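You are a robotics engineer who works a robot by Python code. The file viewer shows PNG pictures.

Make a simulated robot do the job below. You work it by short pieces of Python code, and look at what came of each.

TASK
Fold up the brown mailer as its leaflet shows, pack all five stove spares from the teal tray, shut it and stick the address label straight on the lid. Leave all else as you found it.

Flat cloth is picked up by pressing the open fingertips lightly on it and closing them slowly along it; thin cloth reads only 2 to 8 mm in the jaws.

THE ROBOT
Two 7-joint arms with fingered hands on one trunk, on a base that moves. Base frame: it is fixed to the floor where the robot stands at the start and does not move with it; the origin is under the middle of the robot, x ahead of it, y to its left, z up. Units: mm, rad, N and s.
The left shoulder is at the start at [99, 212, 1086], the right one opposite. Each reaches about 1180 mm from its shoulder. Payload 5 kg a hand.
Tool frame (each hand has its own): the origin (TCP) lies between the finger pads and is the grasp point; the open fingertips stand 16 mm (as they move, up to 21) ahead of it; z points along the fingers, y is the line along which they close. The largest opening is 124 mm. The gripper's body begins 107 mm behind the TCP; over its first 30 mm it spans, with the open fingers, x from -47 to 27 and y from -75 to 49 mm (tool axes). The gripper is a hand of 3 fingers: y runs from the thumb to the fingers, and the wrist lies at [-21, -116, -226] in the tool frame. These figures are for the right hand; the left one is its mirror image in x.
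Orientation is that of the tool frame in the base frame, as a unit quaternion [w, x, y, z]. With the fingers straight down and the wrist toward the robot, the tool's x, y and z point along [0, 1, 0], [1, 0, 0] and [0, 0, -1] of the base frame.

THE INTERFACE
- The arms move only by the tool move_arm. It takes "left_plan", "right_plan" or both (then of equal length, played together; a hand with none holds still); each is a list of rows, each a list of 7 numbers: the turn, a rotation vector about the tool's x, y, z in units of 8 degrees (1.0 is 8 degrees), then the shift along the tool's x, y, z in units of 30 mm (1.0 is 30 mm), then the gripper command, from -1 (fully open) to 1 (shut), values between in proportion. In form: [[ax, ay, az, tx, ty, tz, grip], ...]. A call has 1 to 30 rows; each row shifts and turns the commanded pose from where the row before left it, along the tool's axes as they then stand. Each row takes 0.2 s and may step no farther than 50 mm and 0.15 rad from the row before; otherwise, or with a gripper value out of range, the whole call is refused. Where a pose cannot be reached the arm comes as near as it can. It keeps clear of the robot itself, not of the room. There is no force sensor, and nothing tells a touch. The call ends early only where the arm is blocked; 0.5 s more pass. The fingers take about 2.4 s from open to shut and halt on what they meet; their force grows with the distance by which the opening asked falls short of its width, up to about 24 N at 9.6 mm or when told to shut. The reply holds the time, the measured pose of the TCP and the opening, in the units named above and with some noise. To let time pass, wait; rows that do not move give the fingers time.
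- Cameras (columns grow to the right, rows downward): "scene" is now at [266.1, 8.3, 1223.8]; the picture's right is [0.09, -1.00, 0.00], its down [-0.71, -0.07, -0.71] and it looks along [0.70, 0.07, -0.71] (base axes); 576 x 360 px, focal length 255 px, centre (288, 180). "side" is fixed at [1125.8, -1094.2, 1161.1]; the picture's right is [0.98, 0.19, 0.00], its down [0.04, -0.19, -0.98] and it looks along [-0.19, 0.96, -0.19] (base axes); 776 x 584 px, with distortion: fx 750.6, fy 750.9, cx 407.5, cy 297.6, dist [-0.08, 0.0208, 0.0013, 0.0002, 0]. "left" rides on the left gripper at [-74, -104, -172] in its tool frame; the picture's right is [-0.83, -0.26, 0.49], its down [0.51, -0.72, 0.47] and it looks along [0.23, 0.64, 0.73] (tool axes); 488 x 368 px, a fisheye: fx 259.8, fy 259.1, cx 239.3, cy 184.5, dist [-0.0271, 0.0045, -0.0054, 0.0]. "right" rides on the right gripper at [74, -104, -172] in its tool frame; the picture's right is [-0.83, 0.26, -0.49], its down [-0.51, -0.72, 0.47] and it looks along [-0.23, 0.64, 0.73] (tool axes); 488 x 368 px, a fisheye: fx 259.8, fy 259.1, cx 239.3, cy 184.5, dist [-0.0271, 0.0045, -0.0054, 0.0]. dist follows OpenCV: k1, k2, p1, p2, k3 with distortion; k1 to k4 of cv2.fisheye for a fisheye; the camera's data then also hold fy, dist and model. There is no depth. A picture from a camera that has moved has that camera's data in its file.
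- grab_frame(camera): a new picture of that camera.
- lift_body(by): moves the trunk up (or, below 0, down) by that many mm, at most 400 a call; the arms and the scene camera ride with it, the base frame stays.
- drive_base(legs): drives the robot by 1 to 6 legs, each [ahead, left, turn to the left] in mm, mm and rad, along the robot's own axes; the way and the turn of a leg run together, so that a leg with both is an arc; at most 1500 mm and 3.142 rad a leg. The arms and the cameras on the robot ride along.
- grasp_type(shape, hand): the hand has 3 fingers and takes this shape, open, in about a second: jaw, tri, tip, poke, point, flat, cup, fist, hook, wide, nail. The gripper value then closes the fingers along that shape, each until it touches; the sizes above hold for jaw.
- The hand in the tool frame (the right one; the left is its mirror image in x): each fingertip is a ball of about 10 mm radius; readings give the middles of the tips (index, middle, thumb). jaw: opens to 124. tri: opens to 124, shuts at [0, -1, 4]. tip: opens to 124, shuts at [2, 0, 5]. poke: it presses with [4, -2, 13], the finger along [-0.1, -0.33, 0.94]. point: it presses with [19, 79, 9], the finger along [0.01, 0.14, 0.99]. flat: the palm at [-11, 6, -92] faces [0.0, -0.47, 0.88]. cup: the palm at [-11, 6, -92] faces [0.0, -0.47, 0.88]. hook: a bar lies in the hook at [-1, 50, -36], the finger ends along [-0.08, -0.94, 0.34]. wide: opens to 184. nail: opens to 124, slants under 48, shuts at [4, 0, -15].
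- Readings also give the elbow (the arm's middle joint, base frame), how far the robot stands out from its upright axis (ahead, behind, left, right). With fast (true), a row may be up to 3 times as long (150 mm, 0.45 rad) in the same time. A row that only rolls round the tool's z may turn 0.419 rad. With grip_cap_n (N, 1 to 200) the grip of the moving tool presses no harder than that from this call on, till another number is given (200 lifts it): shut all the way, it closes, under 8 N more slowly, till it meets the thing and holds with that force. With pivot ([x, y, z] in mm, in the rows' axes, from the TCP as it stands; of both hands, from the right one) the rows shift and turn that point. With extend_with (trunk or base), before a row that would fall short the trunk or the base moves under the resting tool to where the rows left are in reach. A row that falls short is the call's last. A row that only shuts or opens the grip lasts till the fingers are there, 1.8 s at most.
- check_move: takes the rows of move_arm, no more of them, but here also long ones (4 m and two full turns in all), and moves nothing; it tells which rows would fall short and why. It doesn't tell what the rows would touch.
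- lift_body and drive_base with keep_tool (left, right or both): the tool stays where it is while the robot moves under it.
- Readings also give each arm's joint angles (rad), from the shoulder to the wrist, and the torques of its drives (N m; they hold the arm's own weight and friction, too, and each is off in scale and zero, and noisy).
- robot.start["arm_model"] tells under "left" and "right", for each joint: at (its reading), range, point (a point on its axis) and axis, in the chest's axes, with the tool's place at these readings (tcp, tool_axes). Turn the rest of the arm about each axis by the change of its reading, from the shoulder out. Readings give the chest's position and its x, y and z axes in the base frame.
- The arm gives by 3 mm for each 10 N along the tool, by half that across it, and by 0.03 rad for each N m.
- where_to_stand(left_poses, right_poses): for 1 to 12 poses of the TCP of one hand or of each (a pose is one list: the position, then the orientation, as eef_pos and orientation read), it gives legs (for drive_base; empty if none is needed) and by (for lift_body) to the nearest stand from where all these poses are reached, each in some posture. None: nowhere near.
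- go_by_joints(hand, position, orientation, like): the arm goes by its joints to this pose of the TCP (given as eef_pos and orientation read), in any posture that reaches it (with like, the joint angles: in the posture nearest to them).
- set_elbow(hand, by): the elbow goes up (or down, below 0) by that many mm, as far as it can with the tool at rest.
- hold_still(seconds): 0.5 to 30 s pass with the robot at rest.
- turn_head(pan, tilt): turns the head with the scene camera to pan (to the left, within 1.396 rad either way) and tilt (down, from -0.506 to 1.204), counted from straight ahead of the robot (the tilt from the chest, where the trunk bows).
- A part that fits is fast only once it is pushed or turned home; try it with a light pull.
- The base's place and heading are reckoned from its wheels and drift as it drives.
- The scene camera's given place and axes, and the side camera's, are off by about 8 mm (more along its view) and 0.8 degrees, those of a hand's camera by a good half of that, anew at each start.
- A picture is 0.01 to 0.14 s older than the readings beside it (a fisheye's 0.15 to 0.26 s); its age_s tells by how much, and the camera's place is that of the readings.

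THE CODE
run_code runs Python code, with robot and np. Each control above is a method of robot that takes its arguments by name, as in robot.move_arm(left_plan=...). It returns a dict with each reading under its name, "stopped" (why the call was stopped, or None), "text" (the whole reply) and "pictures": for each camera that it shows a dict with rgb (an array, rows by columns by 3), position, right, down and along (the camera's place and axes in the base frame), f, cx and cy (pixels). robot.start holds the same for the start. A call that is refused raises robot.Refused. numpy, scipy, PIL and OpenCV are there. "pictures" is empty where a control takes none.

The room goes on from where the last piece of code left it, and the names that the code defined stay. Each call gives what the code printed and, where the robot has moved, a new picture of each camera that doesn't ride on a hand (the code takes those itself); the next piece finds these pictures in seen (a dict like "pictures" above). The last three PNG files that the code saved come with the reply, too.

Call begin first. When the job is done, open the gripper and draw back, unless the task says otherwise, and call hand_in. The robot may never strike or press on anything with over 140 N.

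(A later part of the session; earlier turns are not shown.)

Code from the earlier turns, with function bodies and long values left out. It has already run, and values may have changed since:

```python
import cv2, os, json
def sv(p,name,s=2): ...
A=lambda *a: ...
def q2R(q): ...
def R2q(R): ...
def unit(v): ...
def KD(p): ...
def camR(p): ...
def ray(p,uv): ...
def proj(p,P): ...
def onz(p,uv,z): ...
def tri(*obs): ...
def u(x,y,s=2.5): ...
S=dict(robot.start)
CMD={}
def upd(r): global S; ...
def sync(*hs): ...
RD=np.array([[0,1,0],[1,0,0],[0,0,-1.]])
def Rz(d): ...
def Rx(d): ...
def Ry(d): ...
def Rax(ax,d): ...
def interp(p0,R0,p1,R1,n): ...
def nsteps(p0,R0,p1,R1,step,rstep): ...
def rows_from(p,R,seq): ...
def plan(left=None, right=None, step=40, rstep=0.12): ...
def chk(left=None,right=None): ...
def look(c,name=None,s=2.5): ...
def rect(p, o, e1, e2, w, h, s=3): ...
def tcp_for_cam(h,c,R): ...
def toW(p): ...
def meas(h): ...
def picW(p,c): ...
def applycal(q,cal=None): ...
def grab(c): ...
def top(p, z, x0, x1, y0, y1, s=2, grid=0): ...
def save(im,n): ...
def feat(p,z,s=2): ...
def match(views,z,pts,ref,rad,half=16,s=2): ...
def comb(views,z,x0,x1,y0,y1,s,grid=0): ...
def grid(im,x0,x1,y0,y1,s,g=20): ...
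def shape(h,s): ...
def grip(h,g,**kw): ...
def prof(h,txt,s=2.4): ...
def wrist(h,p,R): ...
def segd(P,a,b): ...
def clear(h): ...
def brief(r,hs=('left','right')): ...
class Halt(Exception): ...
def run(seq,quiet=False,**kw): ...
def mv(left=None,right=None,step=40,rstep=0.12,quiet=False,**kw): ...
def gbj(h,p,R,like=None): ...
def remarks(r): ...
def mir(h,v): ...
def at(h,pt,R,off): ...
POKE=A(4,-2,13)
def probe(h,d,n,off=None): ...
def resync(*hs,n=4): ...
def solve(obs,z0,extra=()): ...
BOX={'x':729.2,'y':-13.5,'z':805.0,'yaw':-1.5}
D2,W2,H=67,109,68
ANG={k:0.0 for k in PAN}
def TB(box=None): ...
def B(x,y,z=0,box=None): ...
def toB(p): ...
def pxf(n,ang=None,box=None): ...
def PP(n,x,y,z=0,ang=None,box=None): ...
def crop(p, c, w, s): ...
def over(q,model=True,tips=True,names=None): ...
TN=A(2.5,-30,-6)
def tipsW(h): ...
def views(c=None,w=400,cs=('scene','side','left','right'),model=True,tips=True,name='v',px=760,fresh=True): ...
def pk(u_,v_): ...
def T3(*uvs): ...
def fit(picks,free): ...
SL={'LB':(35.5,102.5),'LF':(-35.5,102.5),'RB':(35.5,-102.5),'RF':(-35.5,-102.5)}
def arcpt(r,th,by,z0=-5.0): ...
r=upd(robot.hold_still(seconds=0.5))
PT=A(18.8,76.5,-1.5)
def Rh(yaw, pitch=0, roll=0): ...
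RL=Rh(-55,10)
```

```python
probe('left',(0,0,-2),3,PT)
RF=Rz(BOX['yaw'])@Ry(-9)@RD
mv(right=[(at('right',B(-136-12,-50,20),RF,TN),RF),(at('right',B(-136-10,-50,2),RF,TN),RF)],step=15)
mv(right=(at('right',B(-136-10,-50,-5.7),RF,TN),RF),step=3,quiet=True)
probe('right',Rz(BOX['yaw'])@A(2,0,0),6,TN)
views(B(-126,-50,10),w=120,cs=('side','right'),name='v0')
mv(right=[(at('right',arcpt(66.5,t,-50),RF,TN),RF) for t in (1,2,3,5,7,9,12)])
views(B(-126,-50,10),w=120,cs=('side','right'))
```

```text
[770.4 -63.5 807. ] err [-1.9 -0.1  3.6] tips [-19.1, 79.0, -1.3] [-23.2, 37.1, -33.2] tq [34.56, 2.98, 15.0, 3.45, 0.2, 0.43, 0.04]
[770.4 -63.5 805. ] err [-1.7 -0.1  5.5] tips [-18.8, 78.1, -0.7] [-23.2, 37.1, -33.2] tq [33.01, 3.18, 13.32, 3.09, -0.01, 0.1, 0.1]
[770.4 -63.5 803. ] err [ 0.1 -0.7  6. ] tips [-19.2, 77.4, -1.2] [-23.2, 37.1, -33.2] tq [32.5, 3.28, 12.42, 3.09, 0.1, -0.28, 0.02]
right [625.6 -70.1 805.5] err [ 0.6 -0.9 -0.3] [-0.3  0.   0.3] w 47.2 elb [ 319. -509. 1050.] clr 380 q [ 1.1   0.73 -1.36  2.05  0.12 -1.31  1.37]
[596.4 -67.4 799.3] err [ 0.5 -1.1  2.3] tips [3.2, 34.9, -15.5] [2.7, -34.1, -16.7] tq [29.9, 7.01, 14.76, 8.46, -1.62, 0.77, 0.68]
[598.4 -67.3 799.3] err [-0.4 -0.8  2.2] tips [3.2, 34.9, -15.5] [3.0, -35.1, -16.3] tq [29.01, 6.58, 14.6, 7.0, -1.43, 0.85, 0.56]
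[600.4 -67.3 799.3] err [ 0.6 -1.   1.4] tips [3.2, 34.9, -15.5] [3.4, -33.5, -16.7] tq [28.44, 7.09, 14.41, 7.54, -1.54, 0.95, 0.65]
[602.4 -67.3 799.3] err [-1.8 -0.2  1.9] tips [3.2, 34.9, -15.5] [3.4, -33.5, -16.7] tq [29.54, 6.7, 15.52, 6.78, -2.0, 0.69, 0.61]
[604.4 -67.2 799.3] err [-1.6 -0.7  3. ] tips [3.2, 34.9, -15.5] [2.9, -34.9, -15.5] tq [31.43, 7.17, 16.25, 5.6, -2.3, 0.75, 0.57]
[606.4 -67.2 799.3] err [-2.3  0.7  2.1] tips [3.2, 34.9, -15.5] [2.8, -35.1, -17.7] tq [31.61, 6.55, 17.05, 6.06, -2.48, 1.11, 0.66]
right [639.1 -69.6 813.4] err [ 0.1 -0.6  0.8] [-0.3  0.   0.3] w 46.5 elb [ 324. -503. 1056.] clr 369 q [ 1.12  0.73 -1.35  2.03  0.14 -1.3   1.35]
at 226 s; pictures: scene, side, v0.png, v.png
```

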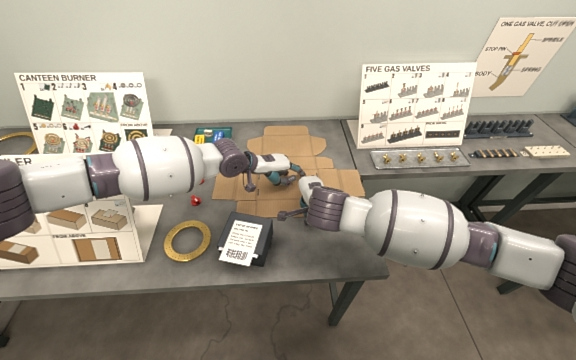

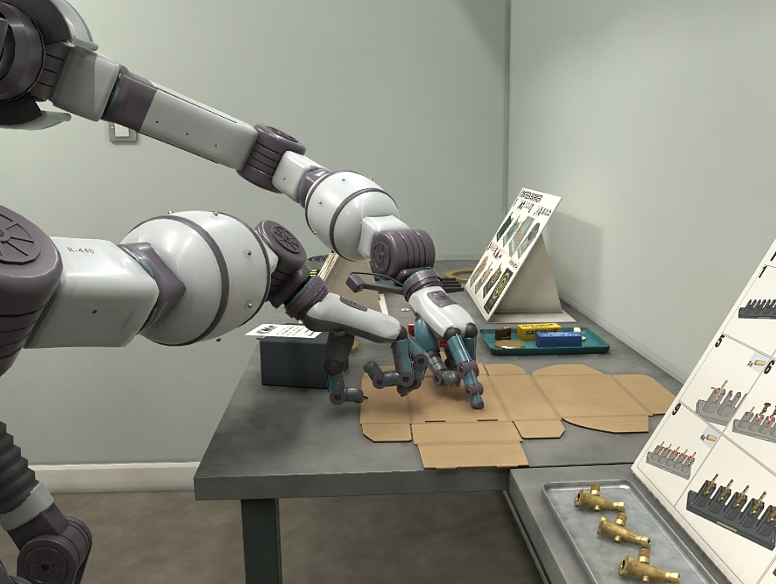

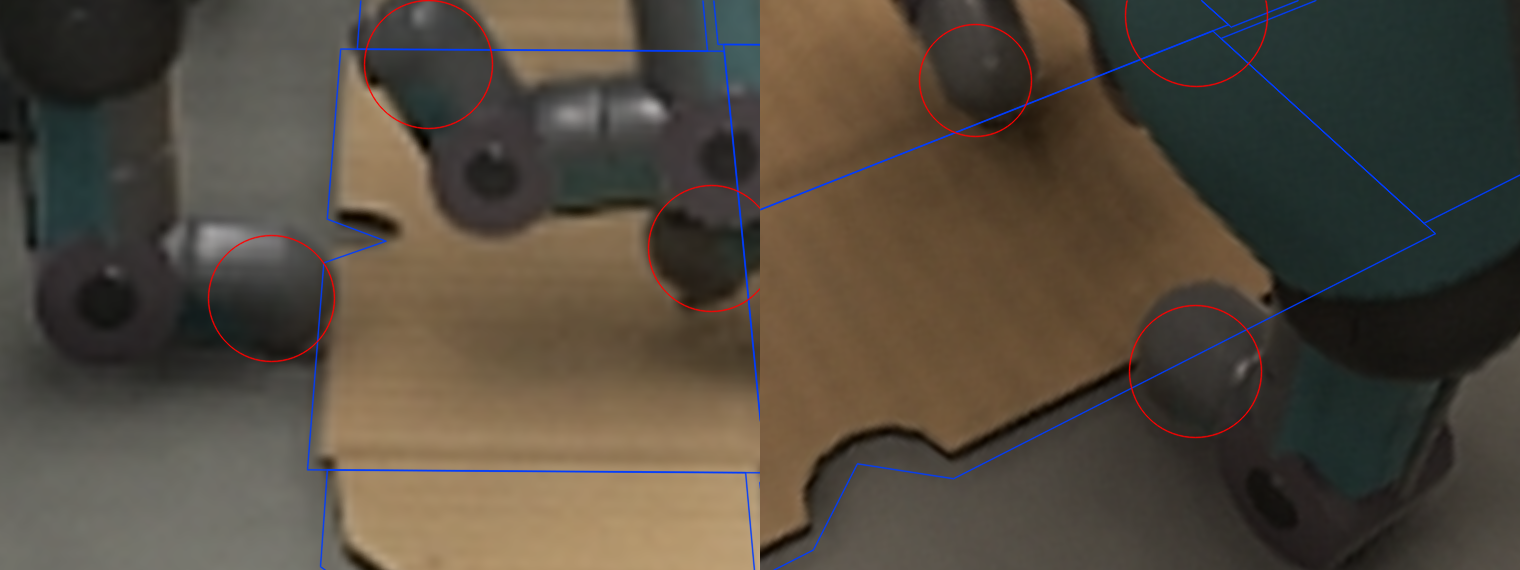

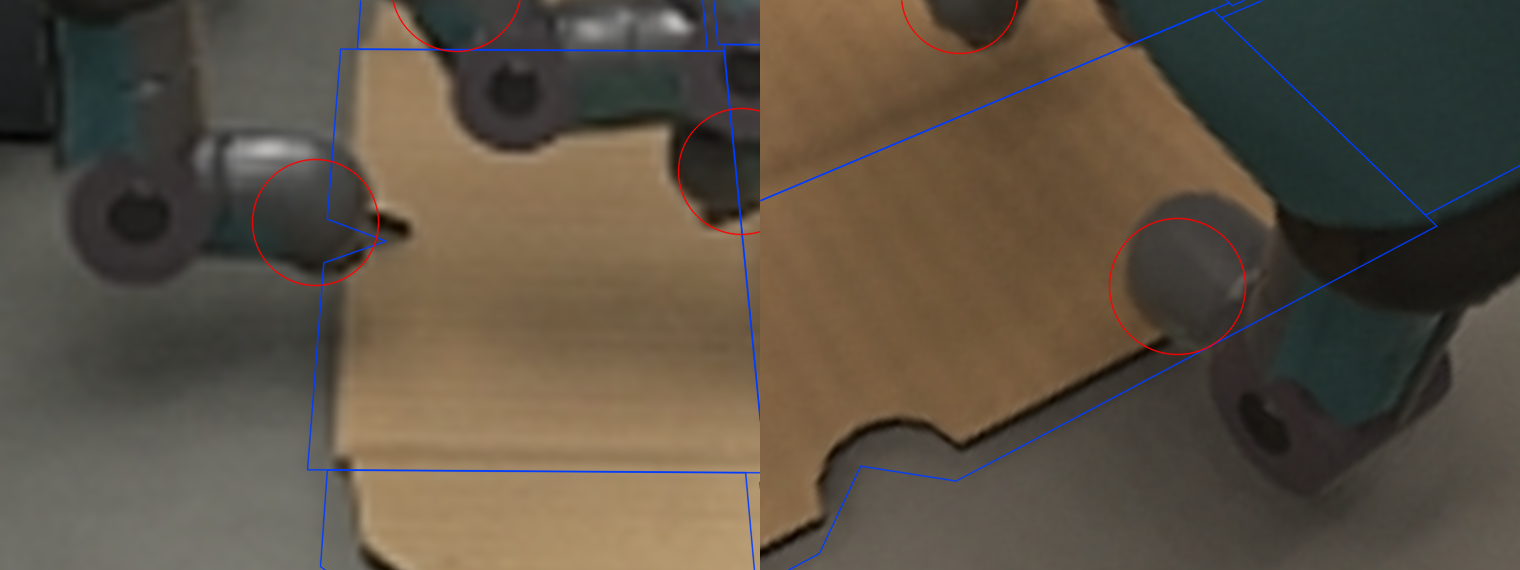

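```python
mv(right=[(CMD['right'][0]+A(-20,-20,60),None),(A(580,-300,1000),RD),(A(600,-600,1100),RD),(A(650,-850,1140),RD)])
def prof2(h,txt,s=7):
    p=grab('side'); t,R=meas(h)
    im=rect(p,t+R@A(3,-75,15),R[:,1],-R[:,2],150,55,s).copy()
    im=(255*(im/255.)**0.7).astype(np.uint8)
    for f in S[h+'_fingertips']:
        cv2.circle(im,(int((f[1]+75)*s),int((f[2]+40)*s)),3,(255,0,0),-1)
    for y in range(-70,71,10):
        for z in range(-30,11,10): cv2.circle(im,(int((y+75)*s),int((z+40)*s)),1,(0,0,255),-1)
    cv2.putText(im,txt,(5,20),0,0.7,(255,0,0),2); return im
ims=[]
for g in (0.25,0.12,0):
    grip('right',g); upd(robot.hold_still(seconds=0.7)); print(g,S['right_gripper_width'],S['right_fingertips']); ims.append(prof2('right',f'nail {g}'))
save(np.vstack(ims),'nail')
```

```text
right [ 653.  -851.2 1139.2] err [ 3.  -1.2 -0.8] [ 0.4 -0.1  0.6] w 48.0 elb [ 146. -681. 1298.] clr 458 q [ 1.44  1.42 -0.9   1.08  1.67 -1.14 -0.42]
0.25 48.0 [[3.2, 34.9, -15.5], [-12.6, -3.8, -57.1], [2.9, -33.8, -17.1]]
0.12 54.6 [[1.8, 36.7, -8.6], [-12.6, -3.8, -57.1], [2.3, -37.9, -10.9]]
0 61.6 [[1.0, 40.7, -2.7], [-12.6, -3.8, -57.1], [1.2, -40.8, -4.8]]
at 236 s; pictures: scene, side, nail.png
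```

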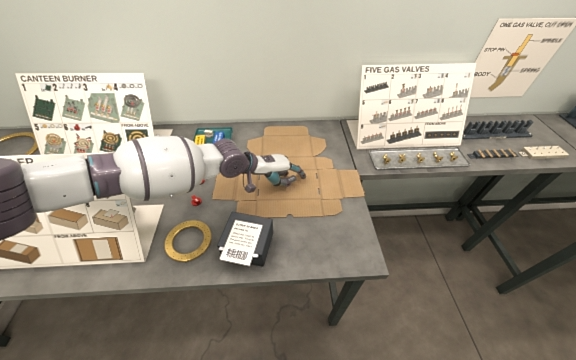

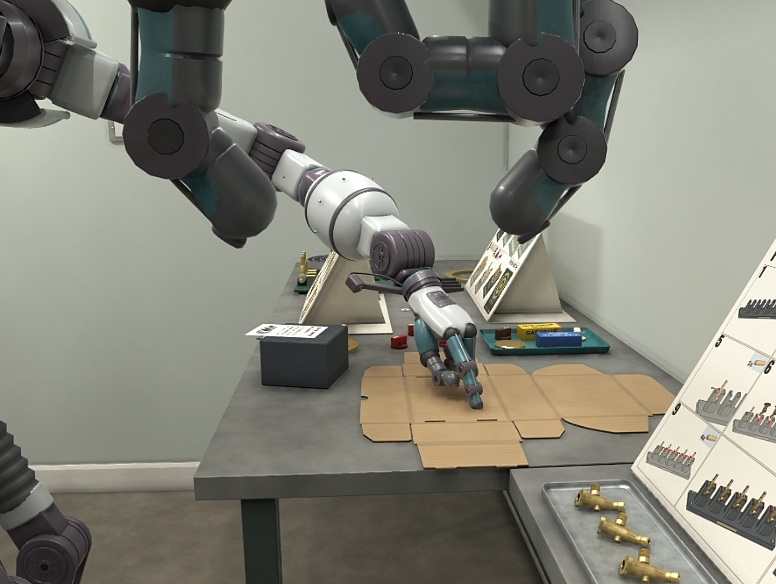

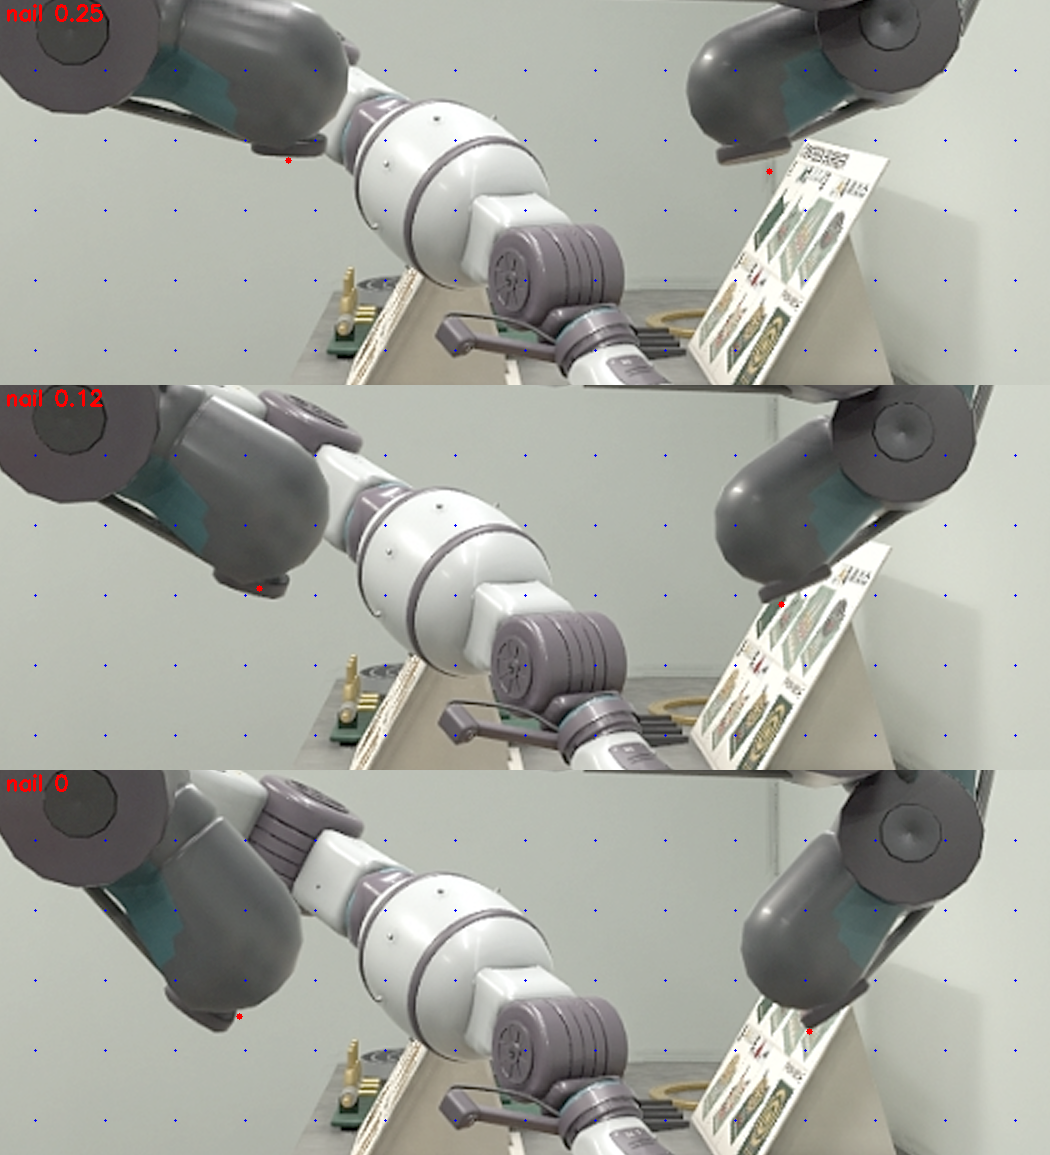

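```python
grip('right',0.12)
TN2=A(2.3,-34,-0.5)
BOX['x']+=3.5
RF=Rz(BOX['yaw'])@Ry(-14)@RD
mv(right=[(A(600,-600,1100),RD),(A(580,-300,1000),RD),(at('right',B(-136-12,-50,40),RF,TN2),RF),(at('right',B(-136-10,-50,6),RF,TN2),RF)])
resync('right',n=3)
mv(right=(at('right',B(-136-10,-50,3),RF,TN2),RF),quiet=True)
probe('right',(0,0,-1.5),5,TN2)
views(B(-126,-50,10),w=120,cs=('side','right'),name='v0')
```

```text
right [631.9 -70.  819. ] err [ 0.8 -1.   0.3] [-0.2 -0.1  0.3] w 54.4 elb [ 312. -508. 1050.] clr 375 q [ 1.09  0.74 -1.36  2.07  0.01 -1.3   1.39]
resync right [ 0.3 -0.7 -0.7]
[597.9 -67.4 806.5] err [ 0.8 -1.   0.8] tips [1.5, 38.1, -10.3] [1.3, -38.6, -9.5] tq [29.14, 6.48, 15.1, 8.86, -1.83, 0.92, 0.7]
[597.9 -67.4 805. ] err [0.3 0.3 2. ] tips [1.5, 38.1, -10.3] [1.3, -38.6, -9.5] tq [29.01, 6.54, 15.2, 8.82, -1.81, 0.91, 0.67]
[597.9 -67.4 803.5] err [ 1.5 -0.9  1.3] tips [1.5, 38.1, -10.3] [1.3, -38.6, -9.5] tq [29.05, 6.47, 14.95, 9.11, -1.79, 0.89, 0.67]
[597.9 -67.4 802. ] err [-0.2 -0.3 -0. ] tips [1.5, 38.1, -10.3] [1.3, -38.6, -9.5] tq [28.9, 7.28, 15.24, 9.27, -1.82, 0.87, 0.66]
[597.9 -67.4 800.5] err [ 0.7 -0.6  1.8] tips [1.5, 38.1, -10.3] [2.4, -38.4, -11.0] tq [27.92, 7.32, 13.97, 8.77, -1.28, 0.82, 0.59]
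at 247 s; pictures: scene, side, v0.png
```

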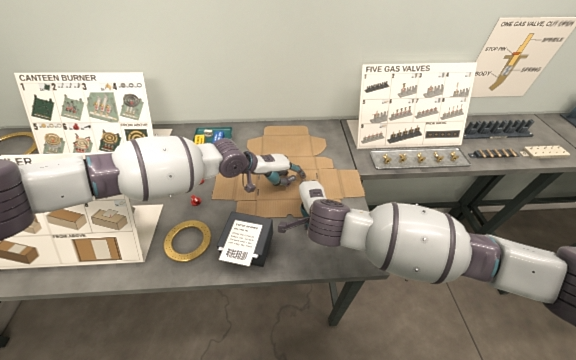

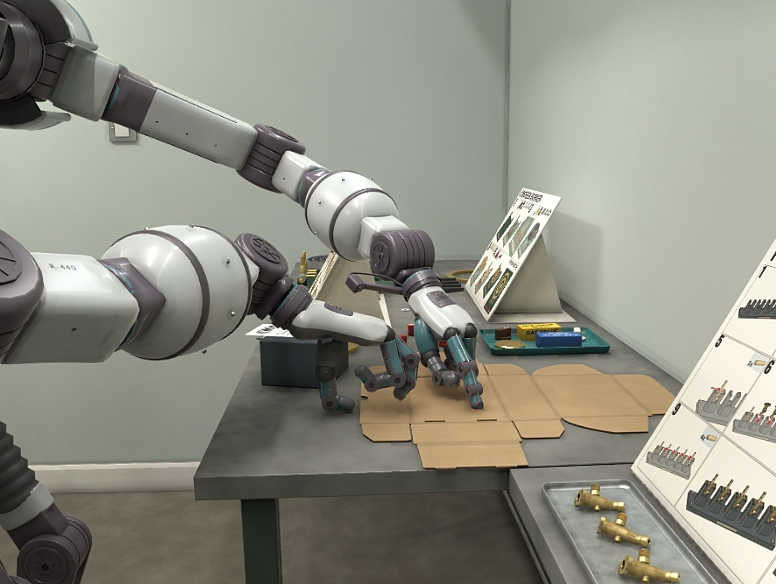

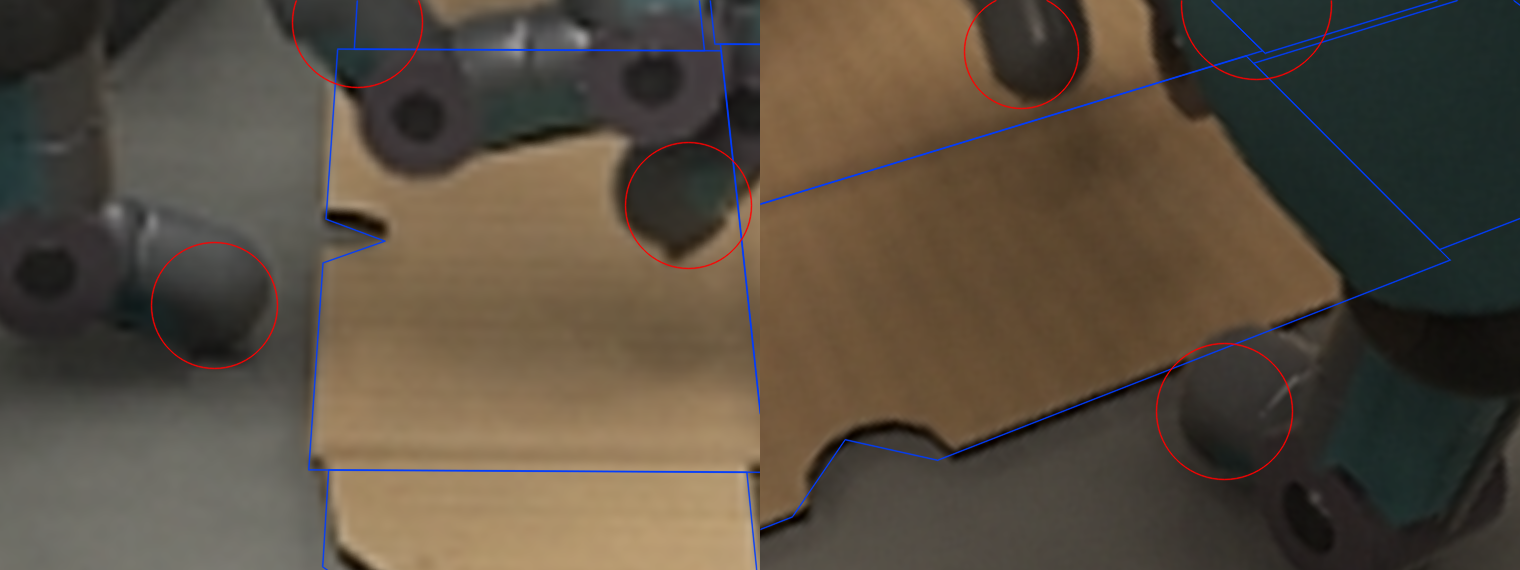

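```python
probe('right',Rz(BOX['yaw'])@A(2.5,0,0),6,TN2)
views(B(-126,-50,10),w=120,cs=('side','right'),name='v0')
mv(right=[(at('right',arcpt(64-t*0.25,t,-50,-4),RF,TN2),RF) for t in (1,2,3,5,7,9,12)])
views(B(-126,-50,10),w=120,cs=('side','right'))
```

```text
[600.4 -67.4 800.5] err [ 0.  -1.6  1.8] tips [1.5, 38.1, -10.3] [2.4, -38.4, -11.0] tq [28.72, 6.78, 14.65, 8.49, -1.61, 0.92, 0.64]
[602.9 -67.3 800.5] err [-0.9 -0.1  2.1] tips [1.5, 38.1, -10.3] [2.4, -38.4, -11.0] tq [28.97, 6.61, 14.9, 8.37, -1.56, 0.88, 0.6]
[605.4 -67.3 800.5] err [ 0.4 -0.3  1.1] tips [1.5, 38.1, -10.3] [1.1, -38.6, -11.3] tq [28.81, 7.51, 14.88, 8.43, -1.75, 0.78, 0.66]
[607.9 -67.2 800.5] err [ 0.2 -0.7  0.9] tips [1.5, 38.1, -10.3] [1.7, -37.8, -11.0] tq [29.91, 6.7, 15.24, 8.72, -1.58, 0.74, 0.55]
[610.4 -67.2 800.5] err [-0.8 -0.9  2.3] tips [1.5, 38.1, -10.3] [0.2, -38.9, -11.8] tq [29.29, 6.67, 14.8, 7.26, -1.59, 0.75, 0.57]
[612.9 -67.1 800.5] err [-1.3 -1.5  1.5] tips [1.5, 38.1, -10.3] [0.6, -38.6, -10.2] tq [30.96, 7.08, 15.81, 6.18, -2.26, 0.95, 0.75]
right [647.7 -69.3 821.8] err [-2.7 -0.7  0.4] [0.3 0.4 0.1] w 54.7 elb [ 318. -504. 1052.] clr 363 q [ 1.1   0.73 -1.35  2.04  0.04 -1.28  1.38]
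at 252 s; pictures: scene, side, v0.png, v.png
```

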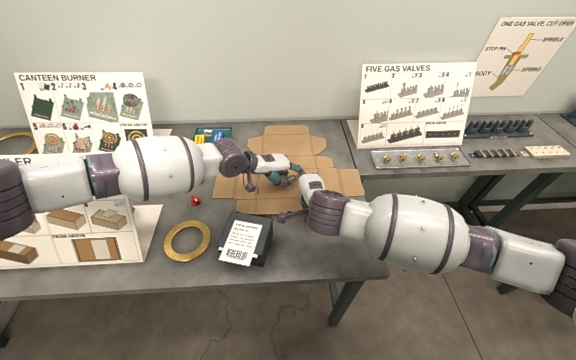

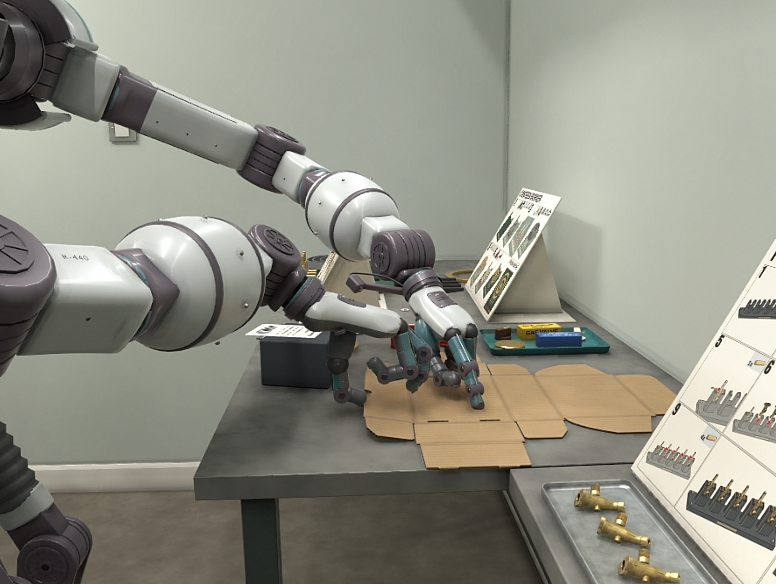

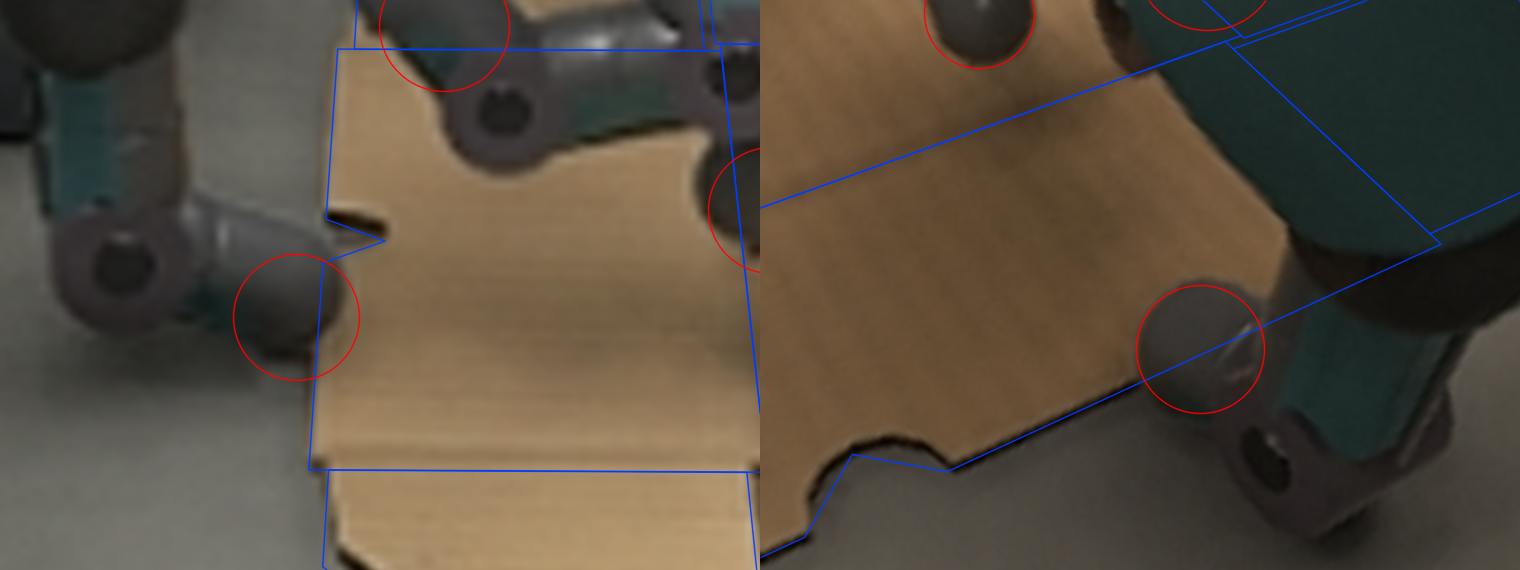

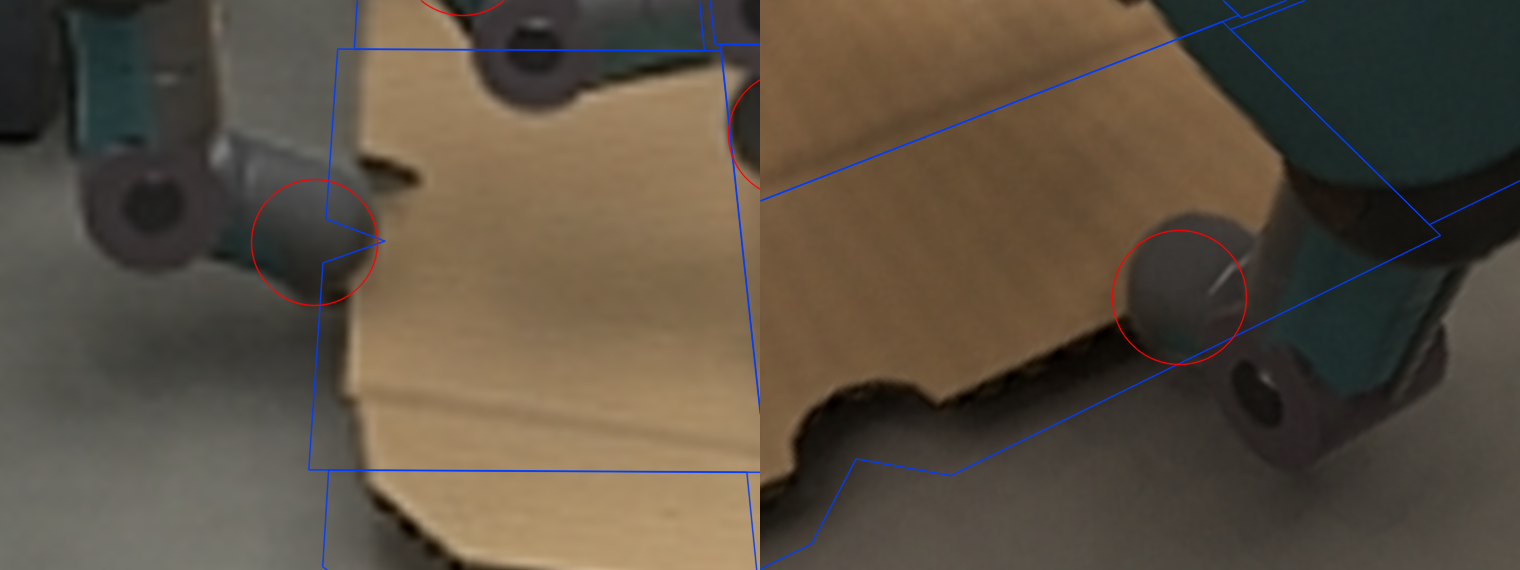

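```python
mv(right=[(at('right',arcpt(61,t,-50,-4),RF,TN2),RF) for t in range(15,53,3)])
views(B(-96,-50,25),w=200,cs=('side','right'))
```

```text
right [670.9 -70.  856.5] err [-0.8 -1.9  0.4] [ 0.4  0.4 -0.1] w 54.1 elb [ 334. -505. 1065.] clr 349 q [ 1.16  0.72 -1.32  2.04  0.12 -1.3   1.34]
at 255 s; pictures: scene, side, v.png
```

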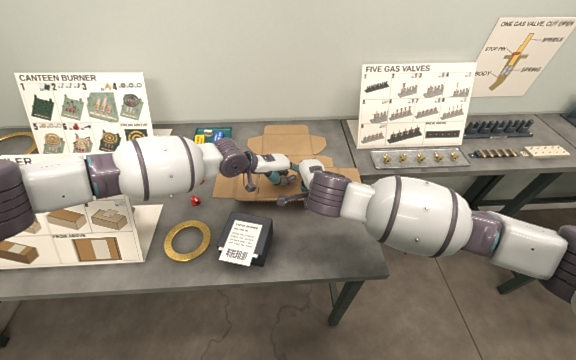

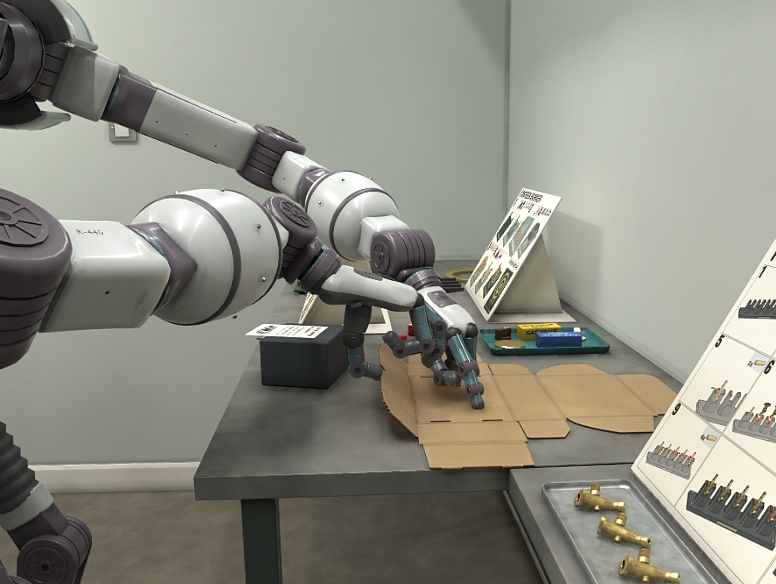

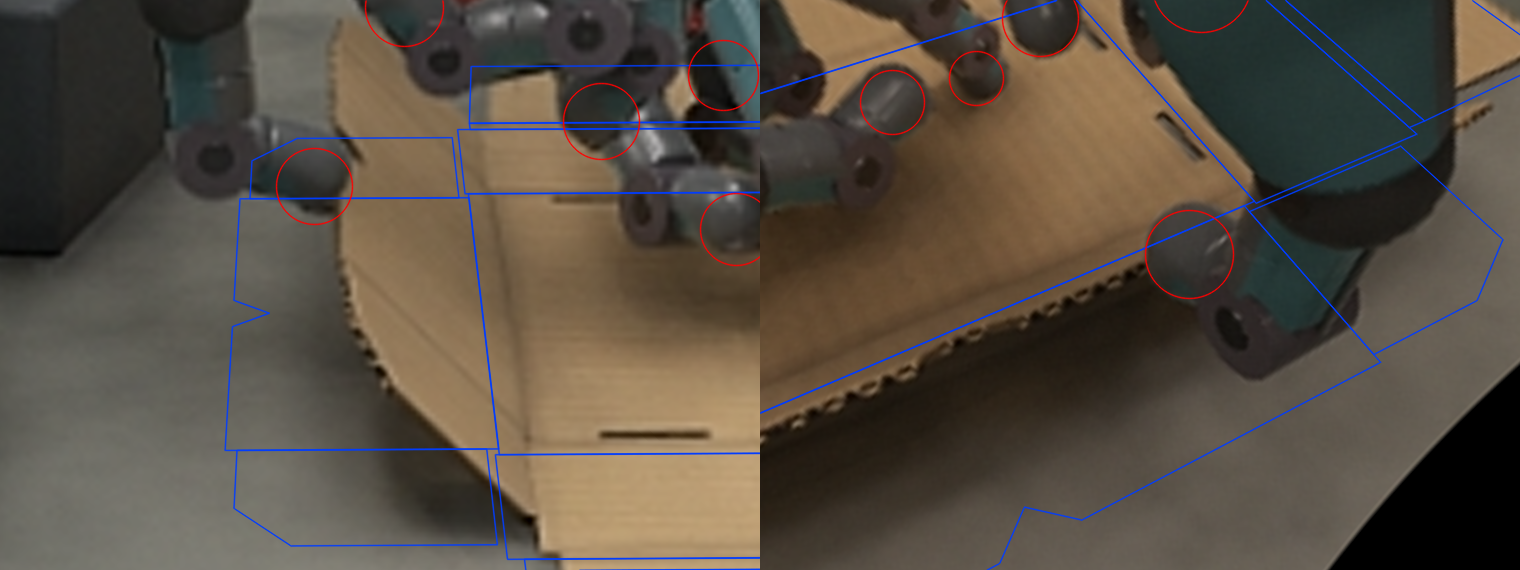

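```python
fit([('base',SL['RF'],(655,434)),('base',SL['RF'],(1180,135)),('base',SL['LF'],(593,200))],['x','y','yaw'])
TB2=A(2.3,-39,-12)  # centre of the thumb's ball at grip 0.12
def wallpt(r,th,by,off=11,side=-1):
    # ball centre behind a front (side=-1) or back (side=+1) wall standing at th
    t=np.radians(th); return B(side*(D2+r*np.cos(t)+off*np.sin(t)),by,r*np.sin(t)-off*np.cos(t))
p,R=meas('right'); c=toB(p+R@TB2); print(c,np.hypot(c[0]+D2,c[2]),np.degrees(np.arctan2(c[2],-c[0]-D2)))
path=[(72,58,-52),(68,64,-55),(63,70,-60),(59,76,-65),(57,82,-70),(56,90,-75)]
mv(right=[(at('right',wallpt(r,t,by),RF,TB2),RF) for r,t,by in path],step=5)
ANG['front']=90
views(B(-60,-50,35),w=260)
```

```text
{'x': 749.7, 'y': -14.4, 'yaw': 1.8} res [2.8 1.1 0. ]
[-121.22   -50.378   53.997] 76.52102500547686 44.88184481150863
right [712.4 -92.9 861.5] err [-2.5  0.3  2.7] [0.4 0.7 0.1] w 54.3 elb [ 342. -509. 1078.] clr 304 q [ 1.2   0.74 -1.3   1.96  0.19 -1.22  1.3 ]
at 258 s; pictures: scene, side, v.png
```

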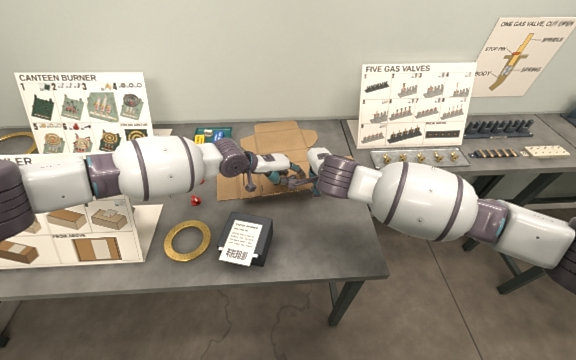

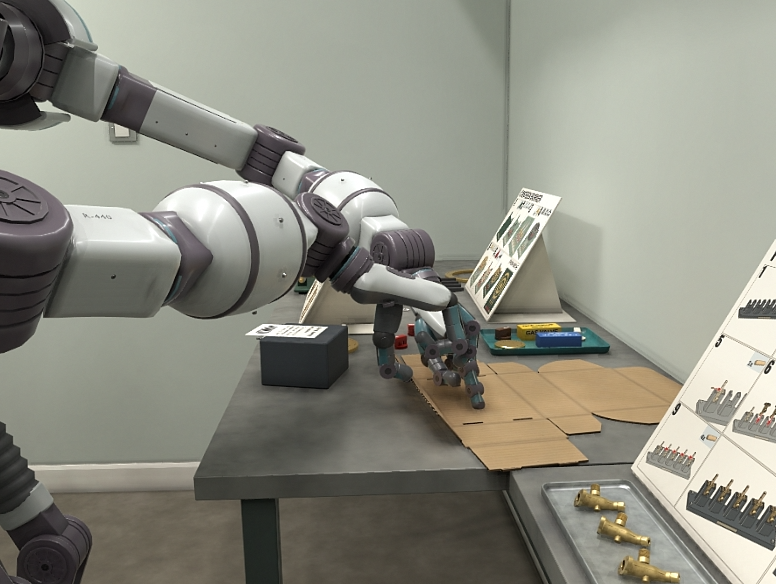

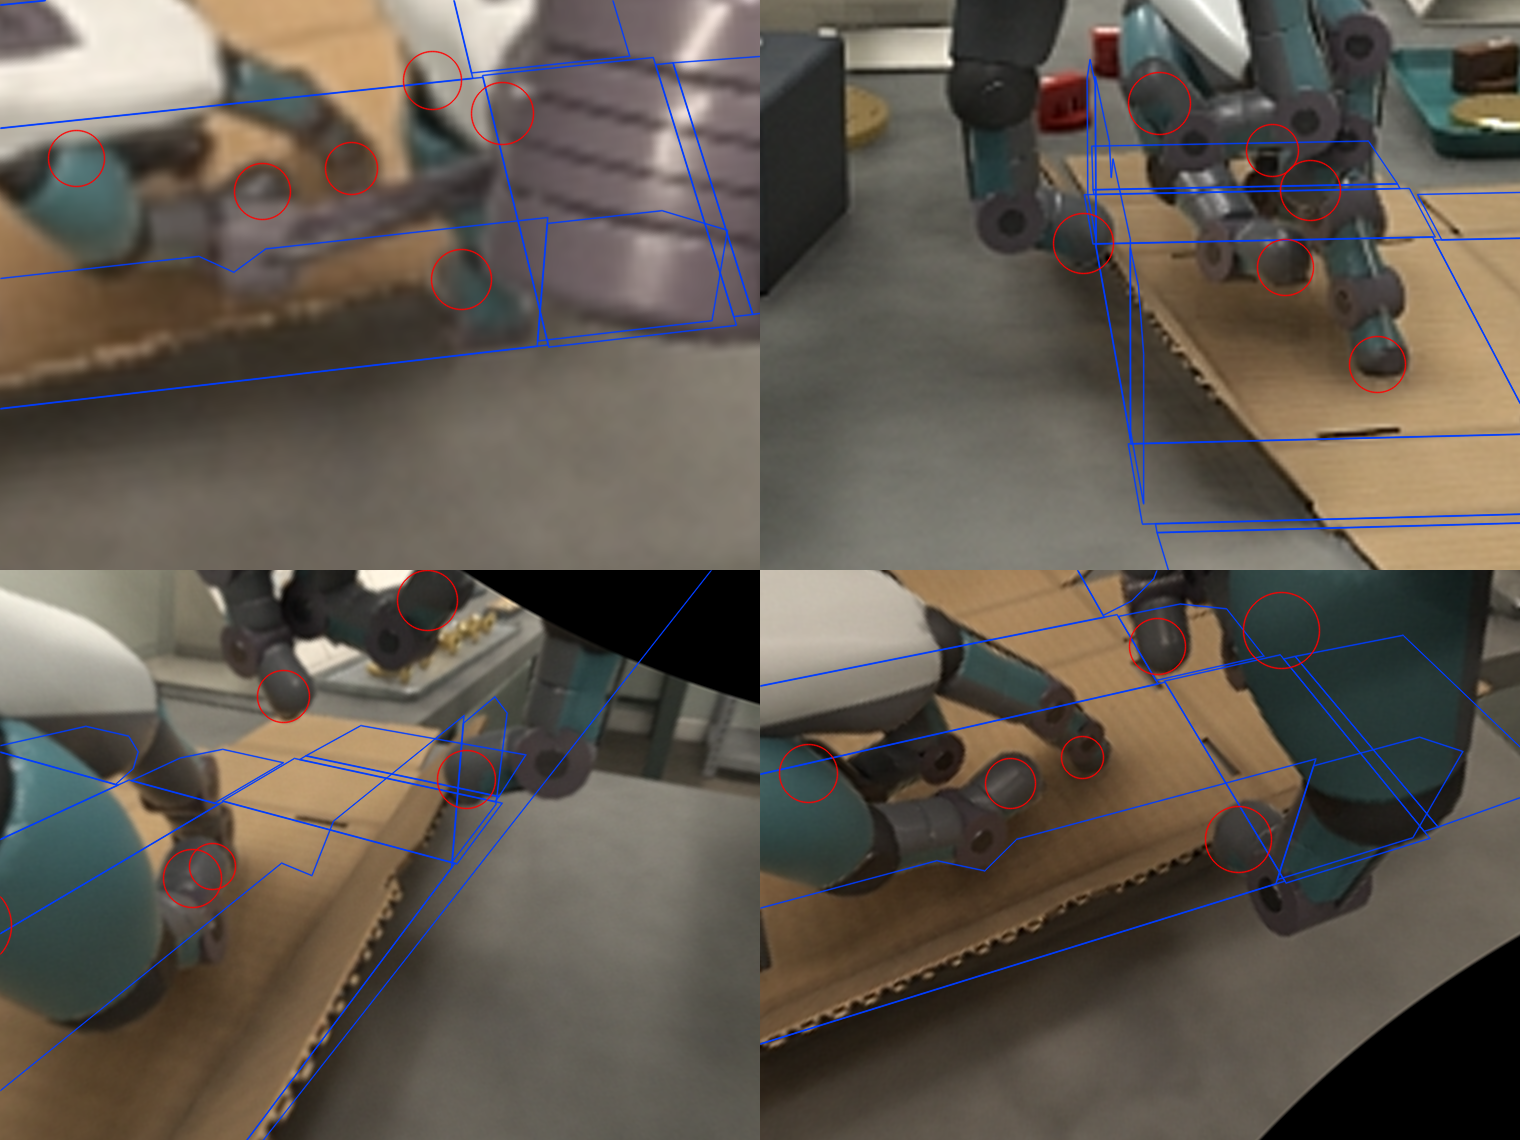

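```python
mv(right=[(CMD['right'][0]+A(-12,0,6),None),(CMD['right'][0]+A(-50,-30,30),None),(CMD['right'][0]+A(-90,-120,120),None)],step=10)
ANG['front']=30
views(B(80,0,0),w=620,tips=False,model=False)
```

```text
right [ 625.6 -214.6  980.3] err [ 0.7 -1.4  1.5] [ 0.4  0.1 -0.2] w 53.8 elb [ 244. -630. 1183.] clr 369 q [ 1.23  1.12 -1.2   2.31  0.37 -1.23  1.27]
at 263 s; pictures: scene, side, v.png
```

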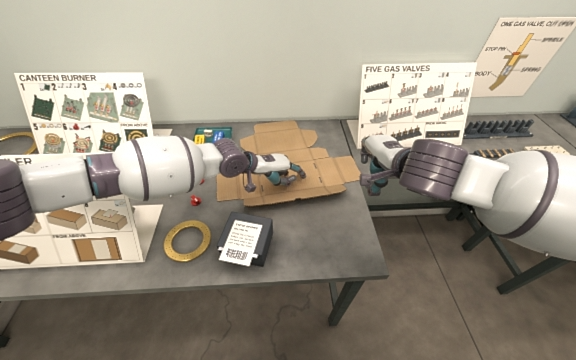

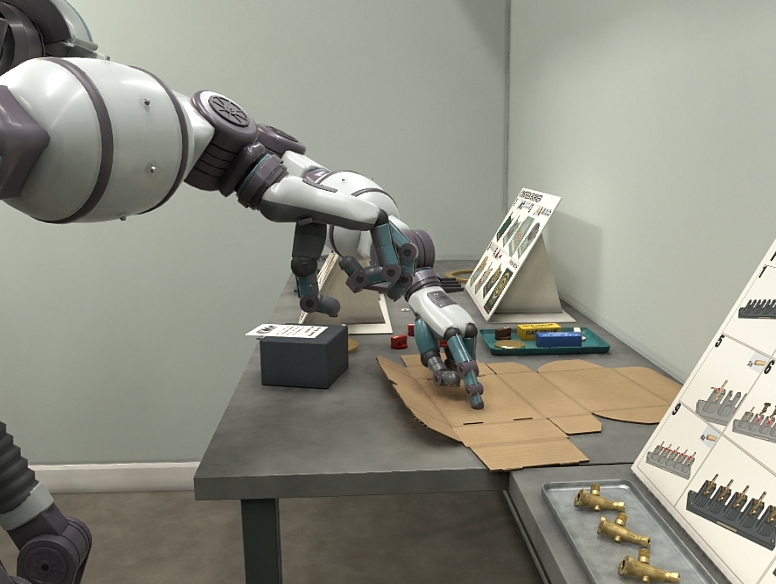

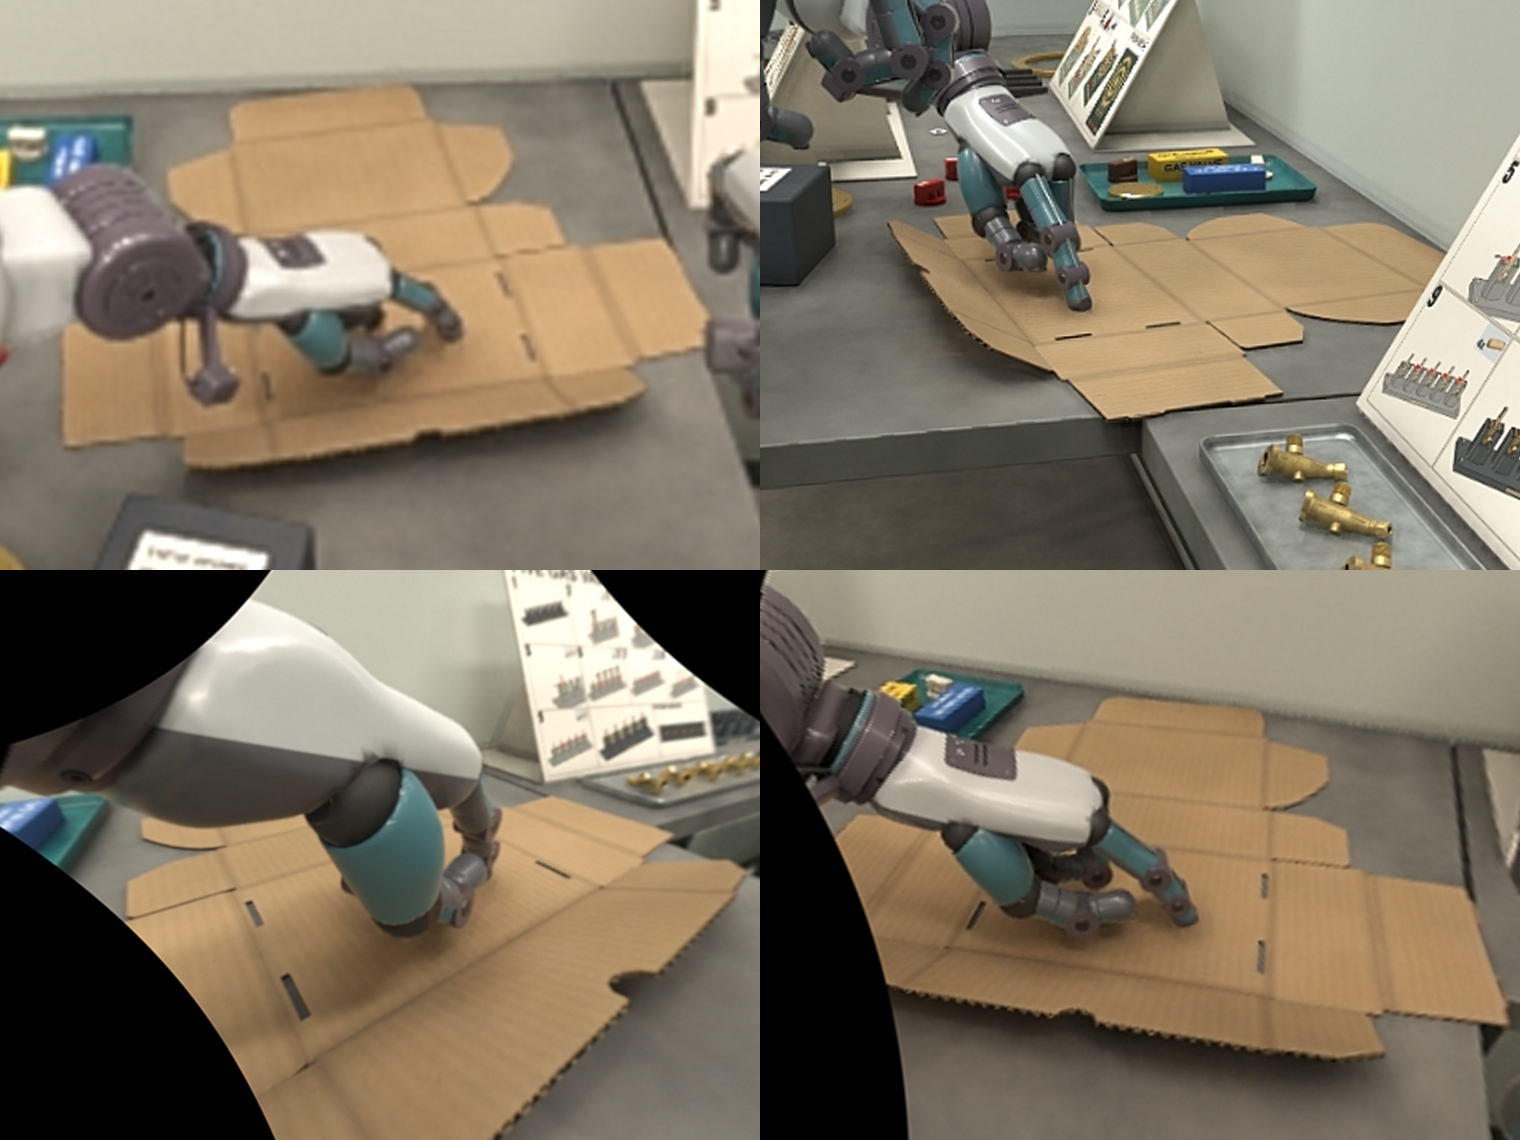

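```python
fit([('base',SL['LB'],(254,913)),('base',SL['LF'],(296,996)),('base',SL['RF'],(553,869)),('base',SL['RB'],(1265,885)),('base',SL['RF'],(1262,956)),('base',SL['LF'],(976,915)),
 ('front',(-136,11),(628,1002)),('front',(-136,-11),(658,972)),('front',(-136,11),(1057,1014)),('front',(-136,-11),(1095,1018)),('front',(-136,0),(428,437))],['x','y','yaw','front'])
views(B(80,0,0),w=620,tips=False,fresh=False)
print(toB(tipsW('left')[0]))
```

```text
{'x': 777.1, 'y': -19.8, 'yaw': 11.1, 'front': 28.4} res [0.9 0.9 0.9 1.2 1.4 0.3 1.  0.2 0.6 1.4 1.1]
[-14.126 -44.5     4.758]
at 263 s; pictures: v.png
```

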